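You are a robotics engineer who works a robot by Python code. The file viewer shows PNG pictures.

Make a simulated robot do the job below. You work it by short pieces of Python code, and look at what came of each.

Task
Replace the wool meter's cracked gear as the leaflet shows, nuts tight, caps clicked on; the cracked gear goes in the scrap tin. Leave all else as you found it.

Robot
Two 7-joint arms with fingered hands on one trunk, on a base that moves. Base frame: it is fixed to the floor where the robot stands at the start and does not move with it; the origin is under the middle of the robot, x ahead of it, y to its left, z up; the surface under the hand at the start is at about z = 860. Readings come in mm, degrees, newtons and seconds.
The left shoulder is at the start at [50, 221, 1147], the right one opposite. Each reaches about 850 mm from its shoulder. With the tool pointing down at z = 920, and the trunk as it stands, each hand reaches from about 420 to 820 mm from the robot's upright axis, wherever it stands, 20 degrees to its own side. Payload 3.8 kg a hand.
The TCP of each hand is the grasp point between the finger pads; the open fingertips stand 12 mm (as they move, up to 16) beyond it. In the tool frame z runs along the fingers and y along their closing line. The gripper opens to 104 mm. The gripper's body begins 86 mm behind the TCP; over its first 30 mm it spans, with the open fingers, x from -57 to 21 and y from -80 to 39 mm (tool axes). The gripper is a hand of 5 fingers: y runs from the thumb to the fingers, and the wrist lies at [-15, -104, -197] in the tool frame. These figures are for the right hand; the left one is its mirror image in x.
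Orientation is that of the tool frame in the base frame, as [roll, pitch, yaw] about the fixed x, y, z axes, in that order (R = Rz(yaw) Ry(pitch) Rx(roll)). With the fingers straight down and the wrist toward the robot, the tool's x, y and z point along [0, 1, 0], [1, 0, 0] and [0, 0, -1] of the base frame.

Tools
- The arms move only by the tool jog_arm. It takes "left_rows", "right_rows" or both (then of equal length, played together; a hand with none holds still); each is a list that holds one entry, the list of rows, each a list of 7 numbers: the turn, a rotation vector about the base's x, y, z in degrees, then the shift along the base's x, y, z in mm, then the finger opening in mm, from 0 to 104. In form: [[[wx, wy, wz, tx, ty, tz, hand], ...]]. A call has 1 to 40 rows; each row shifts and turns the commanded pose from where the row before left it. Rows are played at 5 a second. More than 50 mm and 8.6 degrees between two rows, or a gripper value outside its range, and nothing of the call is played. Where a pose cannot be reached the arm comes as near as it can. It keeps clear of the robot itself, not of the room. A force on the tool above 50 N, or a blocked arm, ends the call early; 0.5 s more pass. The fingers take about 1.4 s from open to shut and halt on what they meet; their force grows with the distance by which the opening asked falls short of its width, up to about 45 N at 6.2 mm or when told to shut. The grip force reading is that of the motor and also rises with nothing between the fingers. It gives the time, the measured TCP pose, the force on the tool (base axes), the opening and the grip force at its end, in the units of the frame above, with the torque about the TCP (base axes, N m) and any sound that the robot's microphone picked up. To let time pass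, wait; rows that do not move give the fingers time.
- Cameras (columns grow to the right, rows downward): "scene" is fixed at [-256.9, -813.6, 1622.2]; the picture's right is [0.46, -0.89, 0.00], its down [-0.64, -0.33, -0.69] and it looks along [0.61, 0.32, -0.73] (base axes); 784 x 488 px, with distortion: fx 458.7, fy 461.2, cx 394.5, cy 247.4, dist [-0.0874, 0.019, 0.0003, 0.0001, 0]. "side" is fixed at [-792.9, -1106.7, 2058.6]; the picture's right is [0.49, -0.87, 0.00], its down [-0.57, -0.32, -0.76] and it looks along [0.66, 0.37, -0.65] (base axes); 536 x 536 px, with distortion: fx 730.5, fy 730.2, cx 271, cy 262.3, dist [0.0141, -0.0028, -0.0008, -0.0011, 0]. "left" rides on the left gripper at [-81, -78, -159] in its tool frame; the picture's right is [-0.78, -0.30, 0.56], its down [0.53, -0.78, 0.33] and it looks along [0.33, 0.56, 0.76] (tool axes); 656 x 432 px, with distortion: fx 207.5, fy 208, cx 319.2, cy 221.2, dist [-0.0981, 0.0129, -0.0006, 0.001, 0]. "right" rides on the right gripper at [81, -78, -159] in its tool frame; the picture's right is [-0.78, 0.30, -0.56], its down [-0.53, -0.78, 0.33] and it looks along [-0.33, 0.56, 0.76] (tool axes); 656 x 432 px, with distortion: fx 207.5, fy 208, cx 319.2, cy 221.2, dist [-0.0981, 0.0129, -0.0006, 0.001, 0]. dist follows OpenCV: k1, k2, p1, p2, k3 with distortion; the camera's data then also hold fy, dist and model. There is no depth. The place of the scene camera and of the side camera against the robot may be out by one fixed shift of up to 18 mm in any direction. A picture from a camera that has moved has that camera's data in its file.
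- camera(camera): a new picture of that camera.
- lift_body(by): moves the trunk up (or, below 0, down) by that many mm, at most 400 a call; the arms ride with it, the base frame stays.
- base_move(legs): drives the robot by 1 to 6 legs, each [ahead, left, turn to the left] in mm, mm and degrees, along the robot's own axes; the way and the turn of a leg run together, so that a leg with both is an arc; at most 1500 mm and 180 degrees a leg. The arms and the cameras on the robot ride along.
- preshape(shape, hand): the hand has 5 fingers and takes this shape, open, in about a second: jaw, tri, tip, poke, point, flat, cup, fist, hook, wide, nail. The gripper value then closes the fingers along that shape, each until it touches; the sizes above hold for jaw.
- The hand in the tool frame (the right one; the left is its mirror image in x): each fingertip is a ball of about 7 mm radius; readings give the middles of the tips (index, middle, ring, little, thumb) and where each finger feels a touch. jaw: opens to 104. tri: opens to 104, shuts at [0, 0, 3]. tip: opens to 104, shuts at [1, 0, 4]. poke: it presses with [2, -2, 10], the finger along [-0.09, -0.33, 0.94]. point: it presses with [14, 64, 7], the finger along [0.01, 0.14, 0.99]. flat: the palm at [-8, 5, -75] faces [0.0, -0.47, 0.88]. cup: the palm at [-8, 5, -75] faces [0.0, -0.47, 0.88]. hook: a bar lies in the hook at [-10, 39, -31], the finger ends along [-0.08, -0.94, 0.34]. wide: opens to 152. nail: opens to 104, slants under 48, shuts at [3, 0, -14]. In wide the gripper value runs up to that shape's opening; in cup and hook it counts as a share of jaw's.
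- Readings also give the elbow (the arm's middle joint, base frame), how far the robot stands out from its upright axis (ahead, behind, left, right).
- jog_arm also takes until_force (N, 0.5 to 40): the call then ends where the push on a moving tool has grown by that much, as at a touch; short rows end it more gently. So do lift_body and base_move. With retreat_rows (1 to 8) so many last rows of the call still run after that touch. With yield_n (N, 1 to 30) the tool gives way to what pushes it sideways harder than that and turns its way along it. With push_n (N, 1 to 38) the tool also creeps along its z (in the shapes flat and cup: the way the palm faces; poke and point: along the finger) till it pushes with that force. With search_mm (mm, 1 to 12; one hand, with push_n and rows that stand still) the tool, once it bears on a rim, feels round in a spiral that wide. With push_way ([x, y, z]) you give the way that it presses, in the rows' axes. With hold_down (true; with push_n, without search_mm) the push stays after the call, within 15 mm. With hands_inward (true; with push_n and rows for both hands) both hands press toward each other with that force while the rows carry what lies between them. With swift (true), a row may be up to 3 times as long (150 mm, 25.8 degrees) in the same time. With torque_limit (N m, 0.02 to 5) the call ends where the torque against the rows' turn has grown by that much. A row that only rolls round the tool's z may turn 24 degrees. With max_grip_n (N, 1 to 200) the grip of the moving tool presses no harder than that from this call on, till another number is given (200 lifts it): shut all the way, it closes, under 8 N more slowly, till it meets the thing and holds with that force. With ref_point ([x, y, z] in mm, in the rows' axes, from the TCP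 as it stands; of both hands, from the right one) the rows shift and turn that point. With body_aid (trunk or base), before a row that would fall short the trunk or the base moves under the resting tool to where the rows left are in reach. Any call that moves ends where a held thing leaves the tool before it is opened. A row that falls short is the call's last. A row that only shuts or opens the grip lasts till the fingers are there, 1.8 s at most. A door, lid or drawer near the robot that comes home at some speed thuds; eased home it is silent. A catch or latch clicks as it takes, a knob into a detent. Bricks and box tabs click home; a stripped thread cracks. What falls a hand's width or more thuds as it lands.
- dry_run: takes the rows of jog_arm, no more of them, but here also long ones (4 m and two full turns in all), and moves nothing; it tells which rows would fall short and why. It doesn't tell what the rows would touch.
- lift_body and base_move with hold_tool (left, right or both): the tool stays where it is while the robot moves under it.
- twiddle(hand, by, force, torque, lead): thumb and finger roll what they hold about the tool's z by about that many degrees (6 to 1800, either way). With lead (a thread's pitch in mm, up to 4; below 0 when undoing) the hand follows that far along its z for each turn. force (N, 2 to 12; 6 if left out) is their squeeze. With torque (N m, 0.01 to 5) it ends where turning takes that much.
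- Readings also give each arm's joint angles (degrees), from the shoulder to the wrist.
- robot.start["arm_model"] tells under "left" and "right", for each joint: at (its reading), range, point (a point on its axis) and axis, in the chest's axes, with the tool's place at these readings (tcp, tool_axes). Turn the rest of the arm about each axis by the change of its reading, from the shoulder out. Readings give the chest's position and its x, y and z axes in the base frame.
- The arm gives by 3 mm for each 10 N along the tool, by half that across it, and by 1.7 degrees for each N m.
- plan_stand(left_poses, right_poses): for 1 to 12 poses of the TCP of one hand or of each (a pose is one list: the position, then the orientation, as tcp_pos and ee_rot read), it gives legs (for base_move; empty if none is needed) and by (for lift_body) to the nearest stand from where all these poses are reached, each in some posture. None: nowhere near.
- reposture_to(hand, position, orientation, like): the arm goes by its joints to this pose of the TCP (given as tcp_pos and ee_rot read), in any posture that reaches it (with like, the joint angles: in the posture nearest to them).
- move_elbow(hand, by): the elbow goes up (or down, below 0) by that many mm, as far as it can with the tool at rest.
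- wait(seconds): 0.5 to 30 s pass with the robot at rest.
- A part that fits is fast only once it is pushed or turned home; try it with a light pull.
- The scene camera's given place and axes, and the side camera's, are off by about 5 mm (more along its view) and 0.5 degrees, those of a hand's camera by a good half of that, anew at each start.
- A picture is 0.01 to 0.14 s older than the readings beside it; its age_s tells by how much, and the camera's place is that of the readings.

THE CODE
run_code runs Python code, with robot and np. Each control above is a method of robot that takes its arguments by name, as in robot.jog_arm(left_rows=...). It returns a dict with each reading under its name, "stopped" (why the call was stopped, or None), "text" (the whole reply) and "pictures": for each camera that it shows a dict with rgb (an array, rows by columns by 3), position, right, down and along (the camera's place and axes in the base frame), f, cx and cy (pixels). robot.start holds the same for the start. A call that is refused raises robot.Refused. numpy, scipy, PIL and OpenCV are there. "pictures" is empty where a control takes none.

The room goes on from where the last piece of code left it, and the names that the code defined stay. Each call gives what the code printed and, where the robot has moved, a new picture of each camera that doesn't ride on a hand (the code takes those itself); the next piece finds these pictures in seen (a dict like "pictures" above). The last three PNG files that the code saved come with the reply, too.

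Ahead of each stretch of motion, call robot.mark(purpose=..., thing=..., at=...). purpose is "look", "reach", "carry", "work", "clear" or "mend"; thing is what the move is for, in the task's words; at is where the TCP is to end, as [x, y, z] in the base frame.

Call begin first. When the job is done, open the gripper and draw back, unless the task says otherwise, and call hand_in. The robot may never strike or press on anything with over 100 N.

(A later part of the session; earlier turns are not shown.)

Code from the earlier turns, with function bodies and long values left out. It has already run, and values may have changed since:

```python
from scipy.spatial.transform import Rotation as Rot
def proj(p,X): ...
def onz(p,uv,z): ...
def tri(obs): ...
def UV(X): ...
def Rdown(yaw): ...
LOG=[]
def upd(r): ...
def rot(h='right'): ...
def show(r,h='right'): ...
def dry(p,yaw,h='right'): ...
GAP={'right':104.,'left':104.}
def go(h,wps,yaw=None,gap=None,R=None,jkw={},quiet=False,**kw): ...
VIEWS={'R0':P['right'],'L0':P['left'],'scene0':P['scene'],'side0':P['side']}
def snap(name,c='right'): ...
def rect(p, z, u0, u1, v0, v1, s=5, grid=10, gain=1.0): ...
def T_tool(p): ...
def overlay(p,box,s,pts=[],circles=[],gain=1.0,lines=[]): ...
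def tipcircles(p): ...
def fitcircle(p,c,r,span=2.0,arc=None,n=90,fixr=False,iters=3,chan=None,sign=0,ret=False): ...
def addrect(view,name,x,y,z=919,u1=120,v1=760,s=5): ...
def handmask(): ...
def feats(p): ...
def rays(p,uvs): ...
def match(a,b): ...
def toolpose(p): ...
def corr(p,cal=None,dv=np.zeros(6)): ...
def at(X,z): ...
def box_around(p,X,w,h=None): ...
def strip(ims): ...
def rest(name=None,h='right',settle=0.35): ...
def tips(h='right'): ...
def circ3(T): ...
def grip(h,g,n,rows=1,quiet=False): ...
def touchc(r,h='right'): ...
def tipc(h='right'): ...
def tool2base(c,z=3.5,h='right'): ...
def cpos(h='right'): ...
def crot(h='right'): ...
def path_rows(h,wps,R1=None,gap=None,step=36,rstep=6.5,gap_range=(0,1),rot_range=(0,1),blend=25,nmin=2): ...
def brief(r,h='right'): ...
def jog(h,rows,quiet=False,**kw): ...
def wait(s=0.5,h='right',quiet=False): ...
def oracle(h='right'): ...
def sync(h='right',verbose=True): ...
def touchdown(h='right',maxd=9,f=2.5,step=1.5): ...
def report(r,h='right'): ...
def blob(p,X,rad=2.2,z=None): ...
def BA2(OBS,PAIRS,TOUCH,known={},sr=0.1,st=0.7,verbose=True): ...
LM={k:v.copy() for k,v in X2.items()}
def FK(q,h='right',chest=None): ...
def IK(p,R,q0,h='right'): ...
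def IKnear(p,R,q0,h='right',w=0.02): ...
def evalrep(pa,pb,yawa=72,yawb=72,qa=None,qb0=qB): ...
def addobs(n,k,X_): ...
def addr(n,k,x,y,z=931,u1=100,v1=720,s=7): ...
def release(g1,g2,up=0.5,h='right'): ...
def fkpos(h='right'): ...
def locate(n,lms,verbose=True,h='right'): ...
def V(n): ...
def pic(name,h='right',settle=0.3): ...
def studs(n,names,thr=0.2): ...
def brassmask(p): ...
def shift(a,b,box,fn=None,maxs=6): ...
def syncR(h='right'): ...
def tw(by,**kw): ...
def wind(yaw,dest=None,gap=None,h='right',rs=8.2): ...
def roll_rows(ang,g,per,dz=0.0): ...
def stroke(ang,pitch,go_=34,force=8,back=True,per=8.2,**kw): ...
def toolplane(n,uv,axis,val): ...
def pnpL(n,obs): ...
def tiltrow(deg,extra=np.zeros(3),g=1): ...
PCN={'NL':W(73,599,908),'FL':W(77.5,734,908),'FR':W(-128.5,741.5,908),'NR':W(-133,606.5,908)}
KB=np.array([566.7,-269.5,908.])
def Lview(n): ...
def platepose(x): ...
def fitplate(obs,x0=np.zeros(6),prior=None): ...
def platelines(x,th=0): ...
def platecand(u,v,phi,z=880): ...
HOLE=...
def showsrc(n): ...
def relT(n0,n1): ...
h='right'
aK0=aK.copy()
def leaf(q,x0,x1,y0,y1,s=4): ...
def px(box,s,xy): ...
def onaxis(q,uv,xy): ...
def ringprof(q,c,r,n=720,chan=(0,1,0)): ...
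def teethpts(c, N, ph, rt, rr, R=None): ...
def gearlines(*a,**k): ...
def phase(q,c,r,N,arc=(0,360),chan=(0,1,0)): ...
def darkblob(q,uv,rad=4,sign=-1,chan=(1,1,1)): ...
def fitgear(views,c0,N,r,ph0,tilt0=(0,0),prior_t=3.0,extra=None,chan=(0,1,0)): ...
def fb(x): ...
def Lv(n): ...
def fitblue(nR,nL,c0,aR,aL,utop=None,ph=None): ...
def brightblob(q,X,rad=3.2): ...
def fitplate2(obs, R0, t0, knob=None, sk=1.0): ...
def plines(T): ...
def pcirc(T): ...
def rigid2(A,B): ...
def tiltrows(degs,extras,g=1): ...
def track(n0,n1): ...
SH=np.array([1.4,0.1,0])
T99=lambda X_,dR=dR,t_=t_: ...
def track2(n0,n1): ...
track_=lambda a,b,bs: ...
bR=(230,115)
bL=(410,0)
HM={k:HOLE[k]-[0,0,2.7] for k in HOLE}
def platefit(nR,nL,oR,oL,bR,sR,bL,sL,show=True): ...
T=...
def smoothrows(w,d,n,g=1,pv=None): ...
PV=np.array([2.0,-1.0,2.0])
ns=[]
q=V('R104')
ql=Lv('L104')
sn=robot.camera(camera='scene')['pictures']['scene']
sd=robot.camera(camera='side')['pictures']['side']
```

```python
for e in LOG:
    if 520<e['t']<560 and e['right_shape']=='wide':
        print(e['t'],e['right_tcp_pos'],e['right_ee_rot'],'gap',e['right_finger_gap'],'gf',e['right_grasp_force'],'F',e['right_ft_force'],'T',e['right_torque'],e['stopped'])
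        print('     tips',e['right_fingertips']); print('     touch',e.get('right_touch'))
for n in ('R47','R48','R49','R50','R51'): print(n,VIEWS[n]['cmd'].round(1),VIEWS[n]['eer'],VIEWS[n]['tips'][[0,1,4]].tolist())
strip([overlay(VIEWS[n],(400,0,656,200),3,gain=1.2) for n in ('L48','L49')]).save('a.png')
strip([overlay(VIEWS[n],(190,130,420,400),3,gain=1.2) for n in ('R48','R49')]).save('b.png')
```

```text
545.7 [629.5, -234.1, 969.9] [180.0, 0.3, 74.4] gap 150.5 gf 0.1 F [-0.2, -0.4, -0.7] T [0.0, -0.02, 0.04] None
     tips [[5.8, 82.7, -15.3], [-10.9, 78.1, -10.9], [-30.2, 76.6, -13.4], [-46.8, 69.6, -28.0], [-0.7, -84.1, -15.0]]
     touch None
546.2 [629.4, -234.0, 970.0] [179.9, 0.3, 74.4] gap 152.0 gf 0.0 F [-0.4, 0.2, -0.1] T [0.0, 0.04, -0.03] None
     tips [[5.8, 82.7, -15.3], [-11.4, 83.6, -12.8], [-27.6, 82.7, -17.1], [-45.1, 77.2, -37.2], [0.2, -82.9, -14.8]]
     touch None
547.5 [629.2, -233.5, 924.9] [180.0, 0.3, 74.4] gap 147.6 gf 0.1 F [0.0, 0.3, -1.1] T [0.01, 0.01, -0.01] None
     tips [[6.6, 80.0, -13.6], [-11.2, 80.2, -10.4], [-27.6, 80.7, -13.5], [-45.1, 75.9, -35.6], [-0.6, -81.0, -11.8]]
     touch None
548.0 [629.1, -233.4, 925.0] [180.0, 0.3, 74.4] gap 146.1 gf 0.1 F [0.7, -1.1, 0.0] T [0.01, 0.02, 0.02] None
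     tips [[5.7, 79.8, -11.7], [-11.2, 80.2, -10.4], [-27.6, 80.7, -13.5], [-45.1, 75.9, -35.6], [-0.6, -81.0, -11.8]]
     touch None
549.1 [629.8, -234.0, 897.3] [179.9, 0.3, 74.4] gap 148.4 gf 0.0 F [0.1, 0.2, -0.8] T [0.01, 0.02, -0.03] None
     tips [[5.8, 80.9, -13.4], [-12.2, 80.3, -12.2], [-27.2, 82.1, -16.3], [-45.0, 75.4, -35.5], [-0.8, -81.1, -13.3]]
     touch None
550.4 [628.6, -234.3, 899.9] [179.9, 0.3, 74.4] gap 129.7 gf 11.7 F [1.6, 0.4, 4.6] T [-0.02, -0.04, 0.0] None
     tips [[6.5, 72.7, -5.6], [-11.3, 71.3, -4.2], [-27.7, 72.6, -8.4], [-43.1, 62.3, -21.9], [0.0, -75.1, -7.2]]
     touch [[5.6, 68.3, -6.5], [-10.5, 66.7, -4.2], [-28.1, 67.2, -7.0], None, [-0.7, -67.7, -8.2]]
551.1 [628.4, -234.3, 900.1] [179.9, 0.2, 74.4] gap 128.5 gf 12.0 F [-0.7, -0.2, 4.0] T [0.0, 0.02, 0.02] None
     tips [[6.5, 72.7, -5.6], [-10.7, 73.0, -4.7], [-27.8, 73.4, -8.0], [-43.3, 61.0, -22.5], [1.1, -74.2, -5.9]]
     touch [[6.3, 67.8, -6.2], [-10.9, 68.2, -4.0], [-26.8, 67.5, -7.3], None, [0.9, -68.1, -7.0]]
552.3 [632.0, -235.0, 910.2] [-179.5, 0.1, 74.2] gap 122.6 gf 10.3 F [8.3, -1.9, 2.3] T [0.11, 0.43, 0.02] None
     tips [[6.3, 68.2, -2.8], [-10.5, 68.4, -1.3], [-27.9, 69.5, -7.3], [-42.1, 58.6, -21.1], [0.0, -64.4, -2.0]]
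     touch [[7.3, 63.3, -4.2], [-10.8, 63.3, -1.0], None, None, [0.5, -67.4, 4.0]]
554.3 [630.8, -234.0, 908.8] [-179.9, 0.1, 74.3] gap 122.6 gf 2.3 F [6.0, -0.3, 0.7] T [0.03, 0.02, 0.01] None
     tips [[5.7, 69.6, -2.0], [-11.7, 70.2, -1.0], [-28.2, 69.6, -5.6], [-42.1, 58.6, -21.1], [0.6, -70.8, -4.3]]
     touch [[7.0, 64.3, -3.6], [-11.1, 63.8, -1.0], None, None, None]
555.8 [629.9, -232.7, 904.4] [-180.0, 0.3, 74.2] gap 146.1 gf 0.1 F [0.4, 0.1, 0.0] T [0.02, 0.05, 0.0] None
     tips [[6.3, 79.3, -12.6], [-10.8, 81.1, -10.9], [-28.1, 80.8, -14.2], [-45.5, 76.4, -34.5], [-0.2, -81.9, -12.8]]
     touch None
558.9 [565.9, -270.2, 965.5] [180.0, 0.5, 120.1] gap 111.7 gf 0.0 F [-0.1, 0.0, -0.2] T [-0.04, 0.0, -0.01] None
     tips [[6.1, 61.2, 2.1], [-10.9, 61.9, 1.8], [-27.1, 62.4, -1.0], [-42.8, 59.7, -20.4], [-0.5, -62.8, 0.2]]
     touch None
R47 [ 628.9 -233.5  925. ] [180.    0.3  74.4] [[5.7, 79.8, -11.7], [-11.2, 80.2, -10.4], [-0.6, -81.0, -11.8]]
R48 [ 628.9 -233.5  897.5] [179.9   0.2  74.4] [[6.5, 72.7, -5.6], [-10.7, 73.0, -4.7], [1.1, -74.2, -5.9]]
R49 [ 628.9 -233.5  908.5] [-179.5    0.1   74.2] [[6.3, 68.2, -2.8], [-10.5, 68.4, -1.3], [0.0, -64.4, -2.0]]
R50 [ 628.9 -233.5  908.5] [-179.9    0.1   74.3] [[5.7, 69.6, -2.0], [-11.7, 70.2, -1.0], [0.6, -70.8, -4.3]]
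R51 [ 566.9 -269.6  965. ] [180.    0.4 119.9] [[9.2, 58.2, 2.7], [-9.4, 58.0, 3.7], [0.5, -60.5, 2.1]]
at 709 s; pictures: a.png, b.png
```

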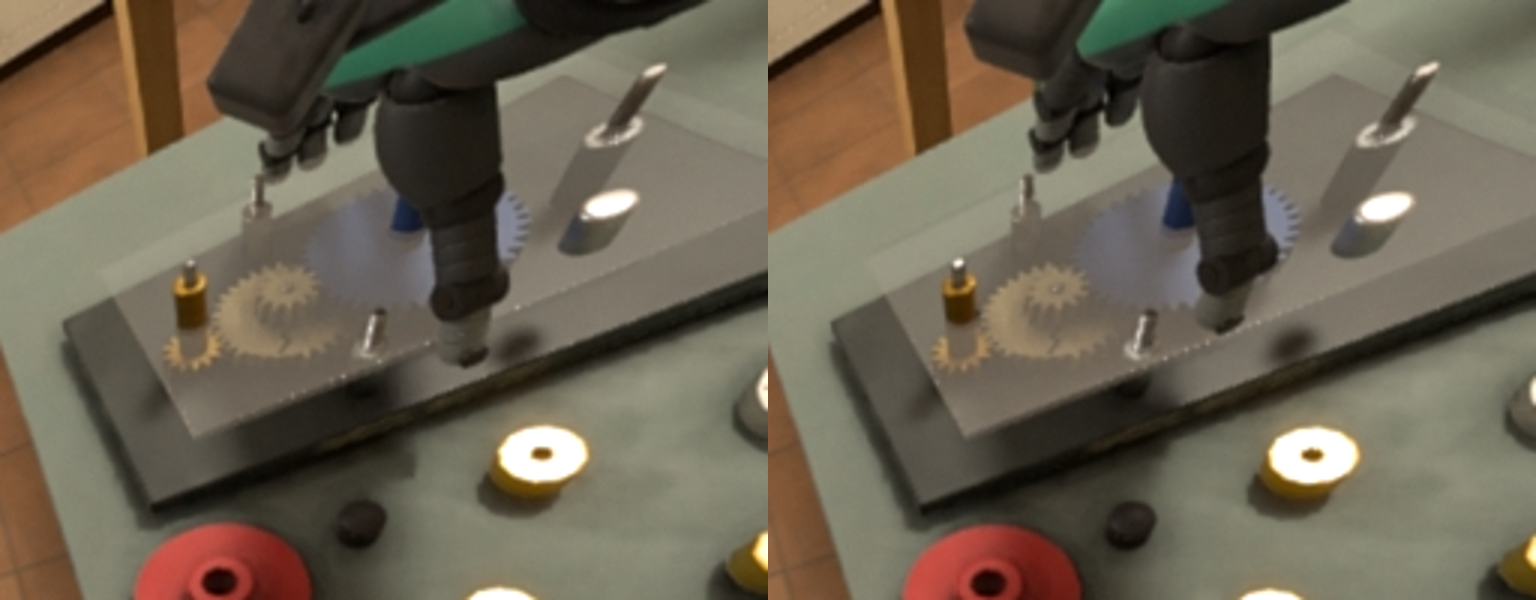

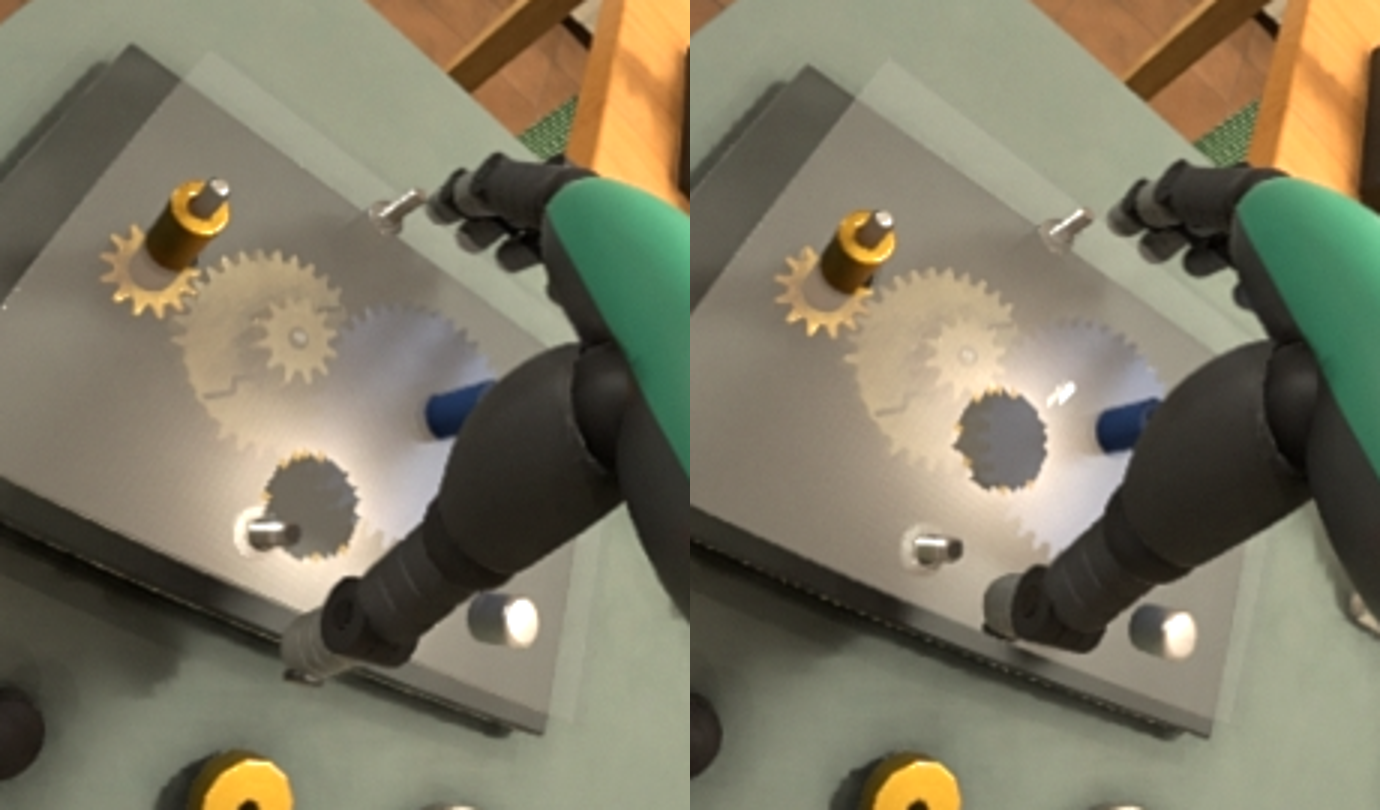

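```python
VIEWS['R105']['dv']=np.zeros(6)
tt=locate('R105',[(LM['pinR'],px((230,115),6,(441,350))),(LM['pin'],px((230,115),6,(409,603))),(LM['nutFar'],px((230,115),6,(634,598))),(LM['nutNear'],px((230,115),6,(259,587)))])
q=V('R105'); ql=Lv('L105')
print('nutRight from R105',onz(q,px((230,115),6,(641,1072)),924.6), tri([(q,px((230,115),6,(641,1072))),(ql,px((410,0),6,(1242,138)))]))
M=dict(HM); M.update(PCN); M['K']=KB+[0,0,16.4]
oR=dict(NL=(367,214),FL=(830,287),FR=(922,932),NR=(202,1117),R=(618,320),D=(609,633),near=(366,467),far=(811,487),right=(617,939),K=(343,785))
oL=dict(FL=(392,505),NL=(506,855),R=(531,643),far=(665,449),near=(821,757),D=(938,543))
obs=[(q,M[k],px((40,120),4,v)) for k,v in oR.items()]+[(ql,M[k],px((380,20),4,v)) for k,v in oL.items()]
x,T,res=fitplate2(obs,Rot.identity(),np.array([440,-240,888.])); print(x.round(2),res.round(1))
for k in PCN: print(k,T(PCN[k]).round(1))
print('knob',T(KB).round(1))
xF,TF=x,T
for nm,uv,z in (('red',(598,180),886),('dial',(619,960),884),('nutA',(259,433),877),('nutB',(690,578),877),('nutC',(404,772),877),('capD',(653,378),877),('capR',(786,1167),876)):
    print(nm,onz(q,px((40,120),4,uv),z).round(1))
overlay(q,(40,120,380,432),4,gain=1.2,lines=plines(T),circles=pcirc(T)).save('b.png')
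```

```text
R105 true tcp [ 568.33 -272.01  966.44] cmd [ 568.36 -271.68  966.48] err [-0.03 -0.34 -0.04] res [[0.2, 0.1], [-0.5, -0.0], [0.4, -0.4], [-0.0, 0.1]]
nutRight from R105 [ 606.74 -316.9   924.6 ] (array([ 606.88, -316.92,  924.94]), [[0.3, -0.1], [0.0, 0.3]])
[ -3.2   -1.08  -6.64 -12.47   4.55  -0.63] [-1.1 -1.7  0.4 -1.1  0.9  3.7 -1.2  2.   0.1 -0.3  2.1  0.1  1.1  2.9  0.4  0.3  2.  -2.3 -0.8 -2.3 -0.8 -1.8  1.2 -0.1  0.6  0.6 -0.1  2.2 -0.3  1.6 -2.4
  0.8]
NL [470.8 -85.8 879.5]
FL [ 595.3 -137.9  884.4]
FR [ 516.1 -328.   894. ]
NR [ 391.6 -275.9  889.1]
knob [ 427.5 -235.5  887.4]
red [533.8 -86.7 886. ]
dial [ 458.5 -291.8  884. ]
nutA [ 433.7 -145.5  877. ]
nutB [ 512.  -216.6  877. ]
nutC [ 437.3 -233.5  877. ]
capD [ 527.1 -154.9  877. ]
capR [ 469.1 -352.4  876. ]
at 709 s; pictures: b.png
```

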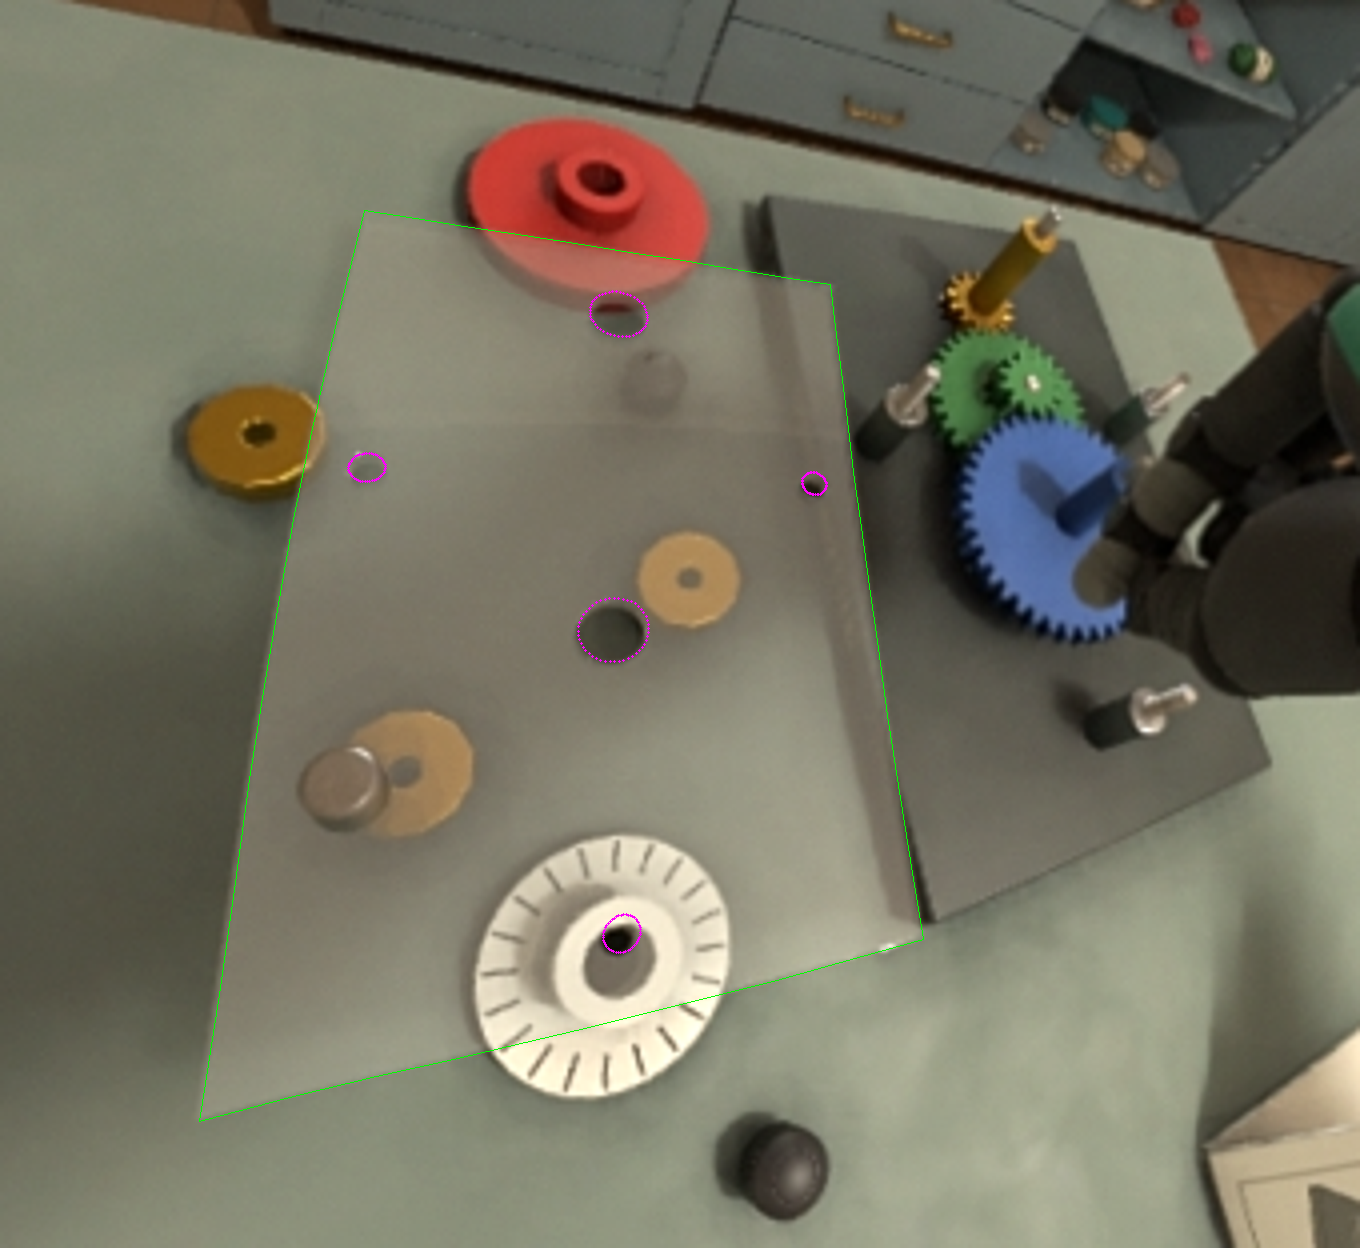

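```python
RF=Rot.from_rotvec(np.radians(xF[:3]))
Rg_=RF*Rot.from_rotvec(aK0*6,degrees=True)*Rdown(120)
KF=TF(KB); nF=RF.apply([0,0,1.0])
Kc=KF+nF*9.3            # knob axis at the height of the ball centres
tgG=Kc-Rg_.apply([-0.8,2.0,3.7]); print(tgG,Rg_.as_euler('xyz',degrees=True))
robot.mark(purpose='mend',thing='clear plate',at=list(tgG))
p0=cpos()
rows=path_rows(h,[at(0.6*p0+0.4*tgG,968),tgG+nF*50,tgG+nF*27],Rg_,gap=40,blend=[40,15],step=26)
print(robot.dry_run(right_rows=[rows+[[0,0,0,*(-nF*27),40]]])['text'])
r=jog(h,rows,max_grip_n=14)
r=upd(robot.preshape(shape='tri',hand='right')); GAP[h]=104; brief(r)
pic('R106'); pic('L106','left',0); q=V('R106')
overlay(q,(190,100,400,380),4,lines=plines(TF),circles=pcirc(TF)+[(KF,6.6,nF),(KF+nF*16,6.6,nF)],gain=1.3).save('a.png')
overlay(q,box_around(q,Kc,50,50),16,circles=[(KF,6.6,nF),(KF+nF*16,6.6,nF)],gain=1.3).save('b.png')
print(toolpose(VIEWS['R106'])[1],VIEWS['R106']['fk'],cpos())
```

```text
[ 424.83 -234.94  900.09] [174.47   3.35 113.37]
every row is in reach
right fingertips at the last pose, as now bent (base frame): [[418.0, -234.0, 899.0], [419.0, -243.0, 949.0], [422.0, -260.0, 957.0], [425.0, -270.0, 964.0], [430.0, -240.0, 901.0]]
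t 711.3 stop: None | pos [423.5, -234.1, 926.5] cmd [424.4, -233.4, 927.0] rot [174.4, 3.0, 113.4] F [-0.6, -0.5, 0.0] T [-0.01, 0.01, 0.02] gap 38.9 gf 0.0
    tips [[-0.1, 26.2, 3.8], [-8.5, -3.5, -47.0], [-0.6, -27.3, 3.4]] {}
t 712.2 stop: None | pos [423.6, -234.1, 926.3] cmd [424.4, -233.4, 927.0] rot [174.4, 3.2, 113.4] F [-0.4, 0.5, 0.5] T [0.01, 0.01, 0.0] gap 98.7 gf 0.1
    tips [[8.6, 57.8, 3.6], [-9.2, 52.7, 4.2], [0.3, -59.0, 2.3]] {}
[ 423.31 -232.55  926.8 ] [ 422.96 -234.32  926.3 ] [ 424.41 -233.4   927.04]
at 712 s; pictures: scene, side, a.png, b.png
```

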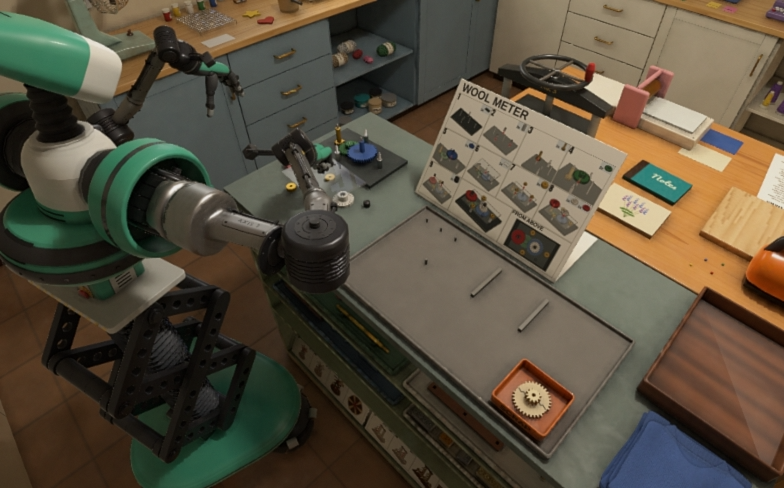

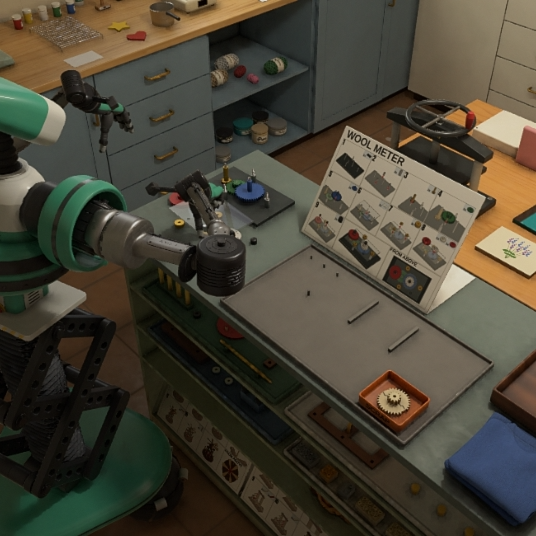

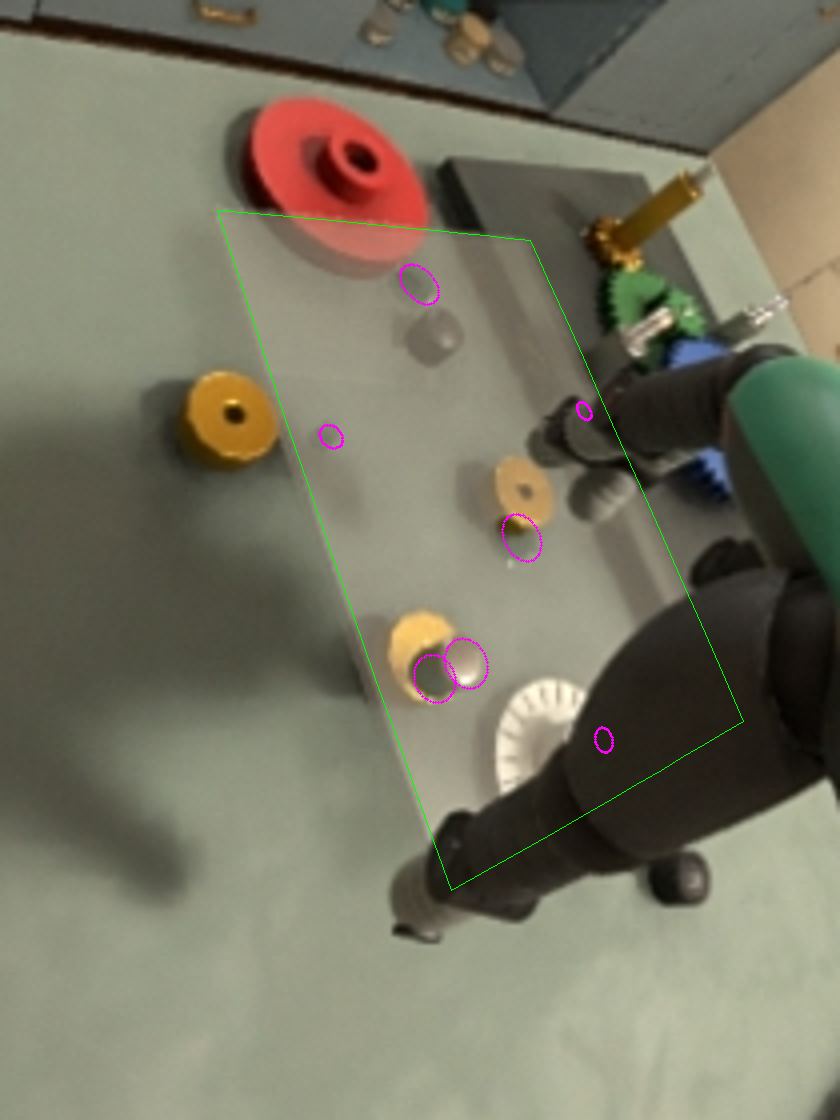

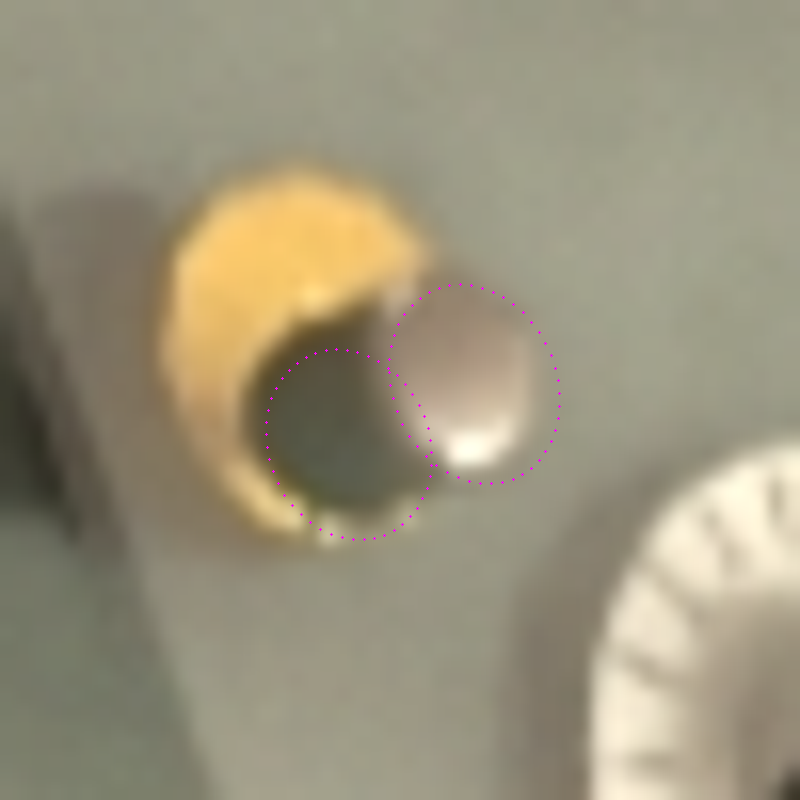

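```python
R_,t_=toolpose(VIEWS['R106'])
c_=fitcircle(q,onz(q,proj(q,KF)[0]+[-1.4,-1.4],KF[2]),6.6,span=1.5,arc=(60,230)); print(c_,(c_[0]-KF).round(2))
rel=c_[0]+nF*9.3-t_; delta=rel-Rot.from_matrix(R_).apply([-0.8,2.0,3.7]); print(delta)
tgG=cpos()+delta; print(tgG)
r=go(h,[tgG+nF*23,tgG+nF*2.0],gap=18,gap_range=(0,0.35),step=3.5,blend=3)
pic('R107'); pic('L107','left',0); q=V('R107'); R_,t_=toolpose(VIEWS['R107'])
X=t_+Rot.from_matrix(R_).apply([-0.8,2.0,3.7])-nF*11.3
c_=fitcircle(q,X,6.6,span=2.5,arc=(60,230)); print(c_,'knob at ball height, tool',(R_.T@(c_[0]+nF*11.3-t_)).round(2))
overlay(q,(280,225,350,305),12,circles=[(c_[0],c_[1],nF),(c_[0]+nF*16,6.5,nF)],gain=1.4).save('a.png')
print(r.get('right_touch'))
```

```text
(array([ 426.68, -232.77,  887.37]), np.float64(6.136735914107289), 0.9666666666666667) [-0.85  2.68  0.  ]
[  0.68   0.28 -26.71]
[ 425.09 -233.13  900.33]
t 714.7 stop: None | pos [424.1, -232.9, 902.4] cmd [425.1, -233.0, 902.3] rot [174.4, 3.2, 113.5] F [0.6, 0.7, 1.4] T [0.01, 0.01, 0.03] gap 17.6 gf 0.0
    tips [[9.1, 15.8, 4.2], [-9.7, 15.7, 4.5], [0.2, -16.9, 2.5]] {}
(array([ 427.57, -233.42,  888.53]), np.float64(6.947695737581701), 0.9) knob at ball height, tool [-1.14  0.79  3.6 ]
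None
at 715 s; pictures: scene, side, a.png
```

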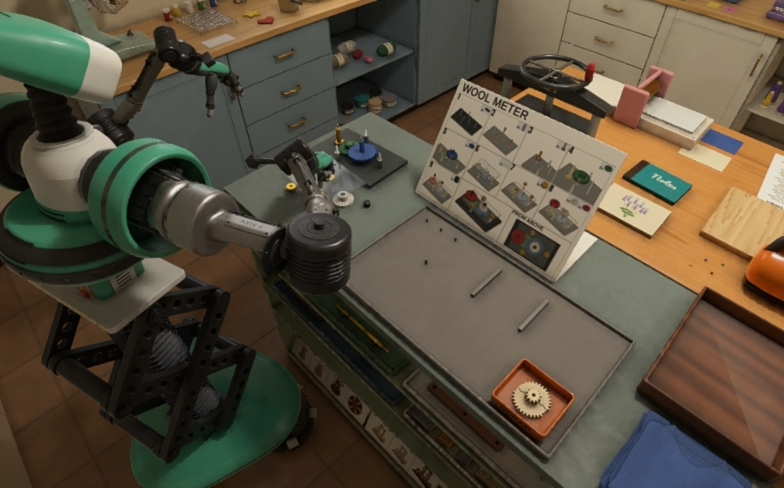

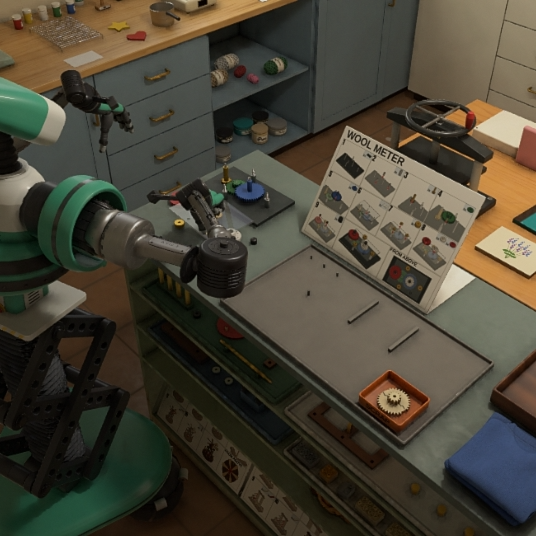

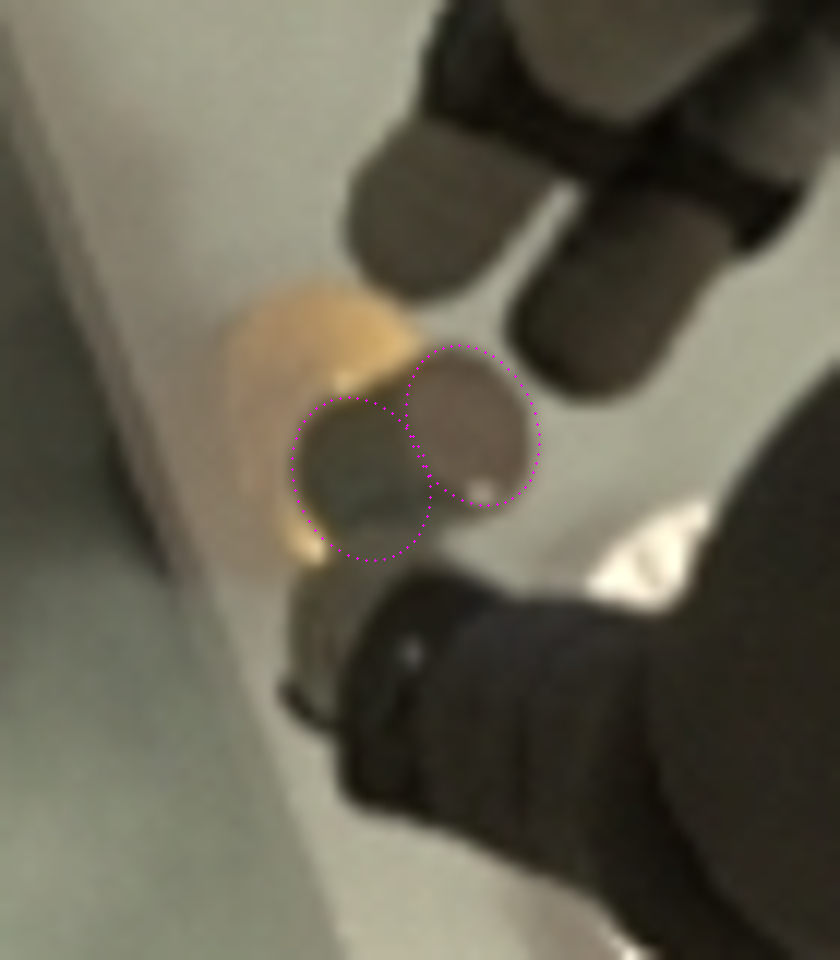

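```python
d=crot().apply([0,-0.9,0])-nF*1.2
r=jog(h,[[0,0,0,*d,11.5]],quiet=True); print(r['right_tcp_pos'],r['right_finger_gap'],r.get('right_touch'))
for i in range(6):
    if r.get('right_touch') and any(t is not None for t in r['right_touch']): break
    r=jog(h,[[0,0,0,*(-nF*0.7),11.5]],quiet=True); print(cpos().round(1),r['right_tcp_pos'],r['right_finger_gap'],r.get('right_touch'),r['right_ft_force'])
print(r['right_fingertips'])
pic('R108'); pic('L108','left',0)
strip([overlay(VIEWS[n],(280,225,350,305),9,gain=1.6) for n in('R107','R108')]).save('a.png')
```

```text
[424.7, -232.8, 902.4] 14.5 [None, None, None, None, [0.5, -4.7, 4.0]]
[[9.3, 12.7, 2.9], [-8.1, 12.4, 3.4], [-24.5, -7.3, -55.1], [-35.9, -8.3, -61.3], [0.1, -12.0, 1.6]]
at 715 s; pictures: scene, side, a.png
```

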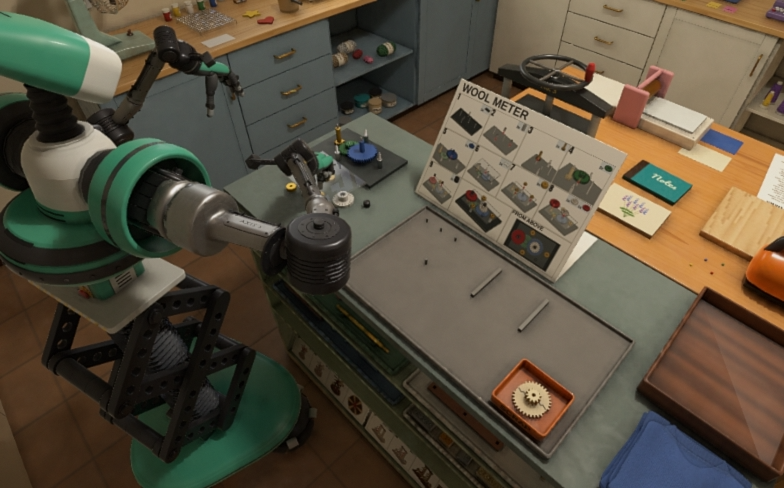

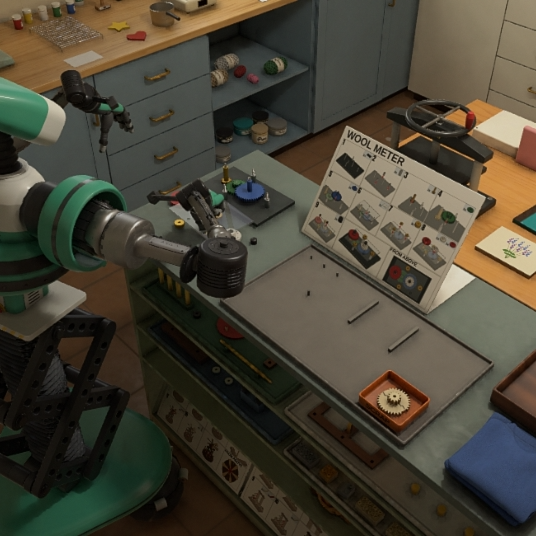

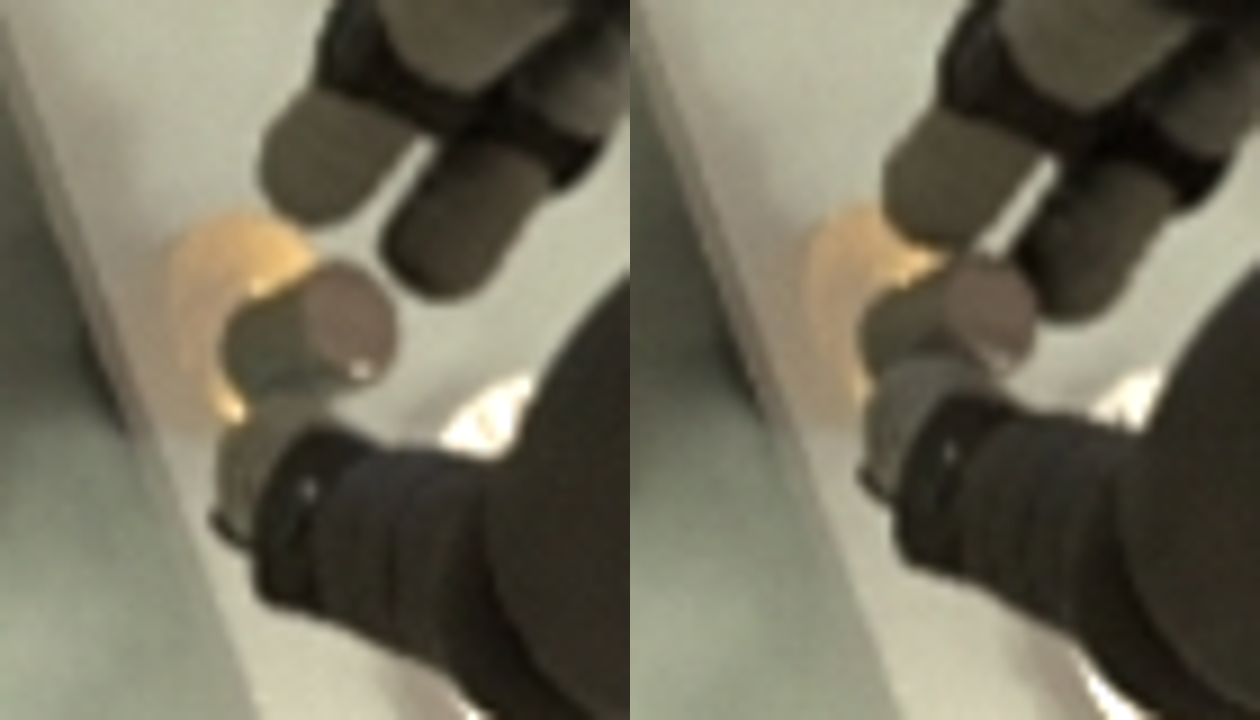

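```python
for i in range(6):
    r=jog(h,[[0,0,0,*(-nF*0.8),11.5]],quiet=True); tc=r.get('right_touch')
    print(cpos().round(1),r['right_tcp_pos'],r['right_finger_gap'],tc and [tc[0],tc[1],tc[4]],r['right_ft_force'],r['right_fingertips'][4])
    if tc and ((tc[4] is not None and tc[4][2]>6.5) or any(tc[j] is not None and tc[j][2]>8 for j in (0,1))): break
pic('R109'); pic('L109','left',0)
strip([overlay(VIEWS[n],(280,225,350,305),9,gain=1.6) for n in('R108','R109')]).save('a.png')
print(shift(VIEWS['L107'],VIEWS['L109'],(468,138,488,156)),shift(VIEWS['L107'],VIEWS['L109'],(498,222,518,242)))
```

```text
[ 424.3 -233.5  900.2] [424.2, -232.5, 900.3] 10.6 [[4.7, 7.0, 3.4], [-6.7, 6.4, 3.4], [0.1, -4.1, 1.6]] [-0.7, -0.3, 0.9] [0.2, -9.8, 2.5]
[ 424.3 -233.5  899.4] [424.5, -232.0, 899.8] 10.6 [[3.8, 6.9, 3.2], [-6.1, 7.1, 2.9], [-0.3, -5.4, 2.2]] [0.9, 0.5, 0.9] [-0.1, -11.9, 1.9]
[ 424.3 -233.6  898.6] [424.6, -233.2, 898.3] 11.5 [None, [-5.8, 6.9, 2.7], [0.9, -5.3, 3.0]] [0.3, -0.1, 0.1] [-0.1, -11.9, 1.9]
[ 424.3 -233.6  897.9] [425.6, -232.8, 897.5] 11.1 [None, [-5.8, 7.6, 4.0], [2.9, -11.8, 9.2]] [1.0, -0.1, 0.4] [-0.1, -11.9, 1.9]
(array([ 1.  , -3.56]), np.float64(0.3461602312623312)) (array([-1.47, -3.12]), np.float64(0.1854560020984231))
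at 718 s; pictures: scene, side, a.png
```

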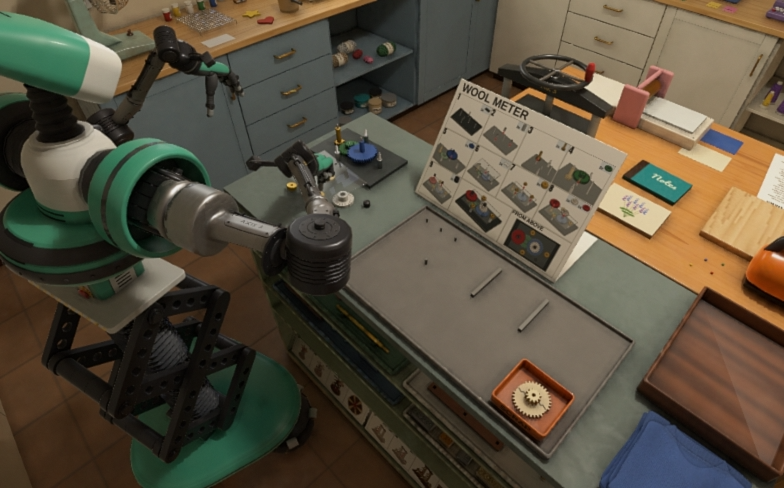

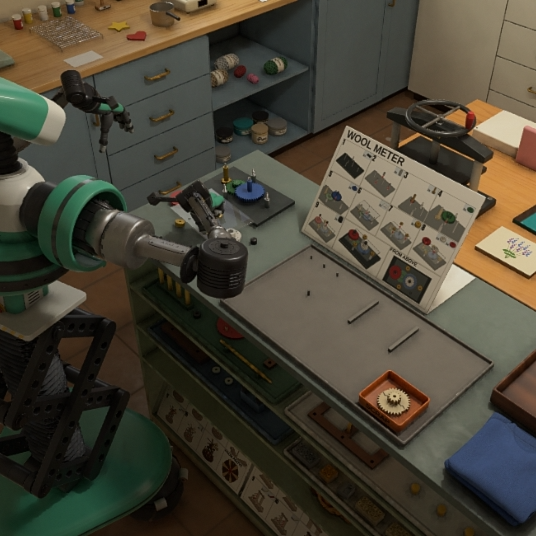

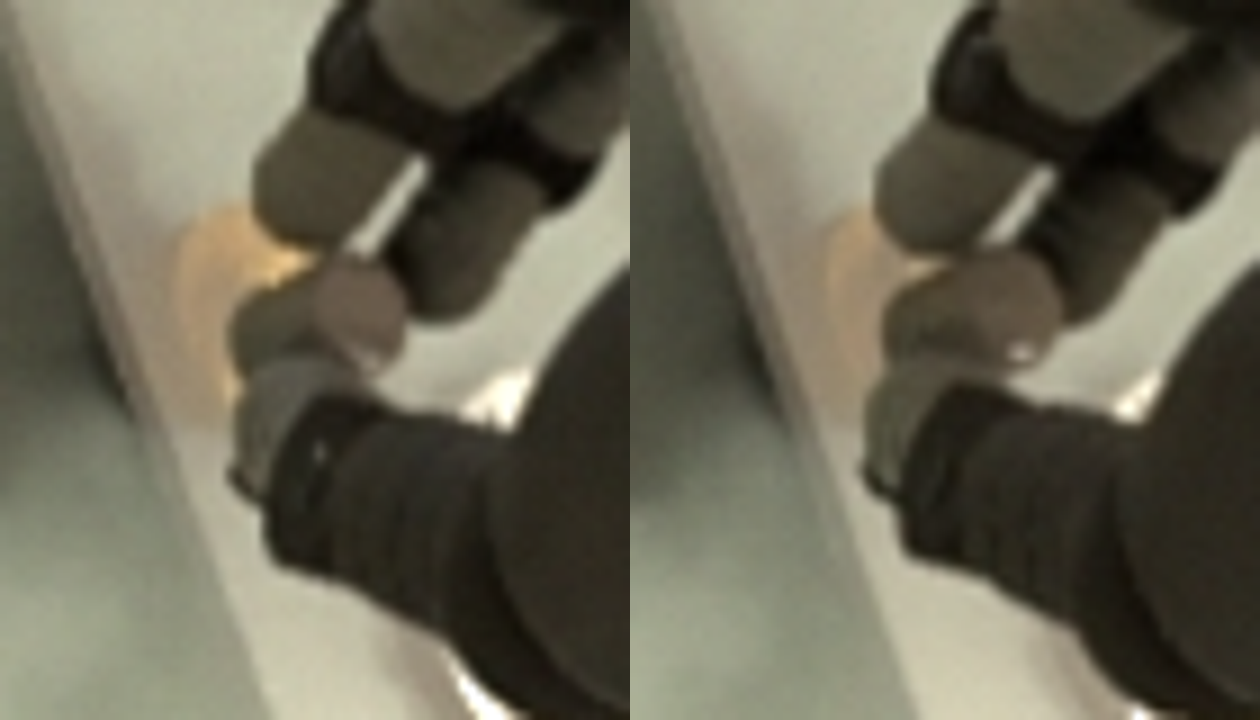

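```python
r=grip(h,1,16); report(r)
r=wait(0.6); report(r)
pic('R110',settle=0); pic('L110','left',0)
strip([overlay(VIEWS[n],(280,225,350,305),7,gain=1.6) for n in('R53','R110','R88')]).save('a.png')
overlay(VIEWS['R110'],(200,100,420,340),5,gain=1.3).save('b.png')
overlay(VIEWS['L110'],(420,80,656,280),5,gain=1.3).save('c.png')
```

```text
t 718.7 stop: None | pos [425.6, -233.0, 897.1] cmd [424.3, -233.6, 897.9] rot [174.4, 3.1, 113.3] F [-1.4, 0.2, 1.0] T [-0.02, 0.01, 0.01] gap 8.4 gf 13.0
    tips [[8.9, 8.9, 3.1], [-8.0, 11.0, 4.0], [0.0, -9.8, 2.0]] {'right_mean force': [-0.27, -0.07, 0.73], 'right_touch': [[5.0, 6.0, 3.6], [-6.0, 7.9, 3.0], None, None, [1.3, -5.1, 2.6]]}
   touch centre [-1.36  1.95] r 7.54 z 3.1 base [ 427.02 -234.14  894.64]
   tips centre [-0.55  1.93] r 4.74 base [ 426.67 -233.4   894.59]
t 719.3 stop: None | pos [425.5, -232.8, 897.3] cmd [424.3, -233.6, 897.9] rot [174.4, 3.2, 113.5] F [0.1, 0.5, 0.4] T [0.02, -0.03, 0.01] gap 7.9 gf 15.3
    tips [[8.9, 8.9, 3.1], [-8.6, 10.7, 3.7], [0.0, -9.8, 2.0]] {'right_mean force': [-0.55, -0.18, 0.71], 'right_touch': [[4.7, 6.2, 3.3], [-5.5, 7.4, 3.0], None, None, [0.2, -4.3, 3.1]]}
   touch centre [-0.92  2.39] r 6.79 z 3.1 base [ 427.24 -233.56  894.66]
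   tips centre [-0.65  1.98] r 4.8 base [ 426.76 -233.48  894.6 ]
at 719 s; pictures: scene, side, a.png, b.png, c.png
```

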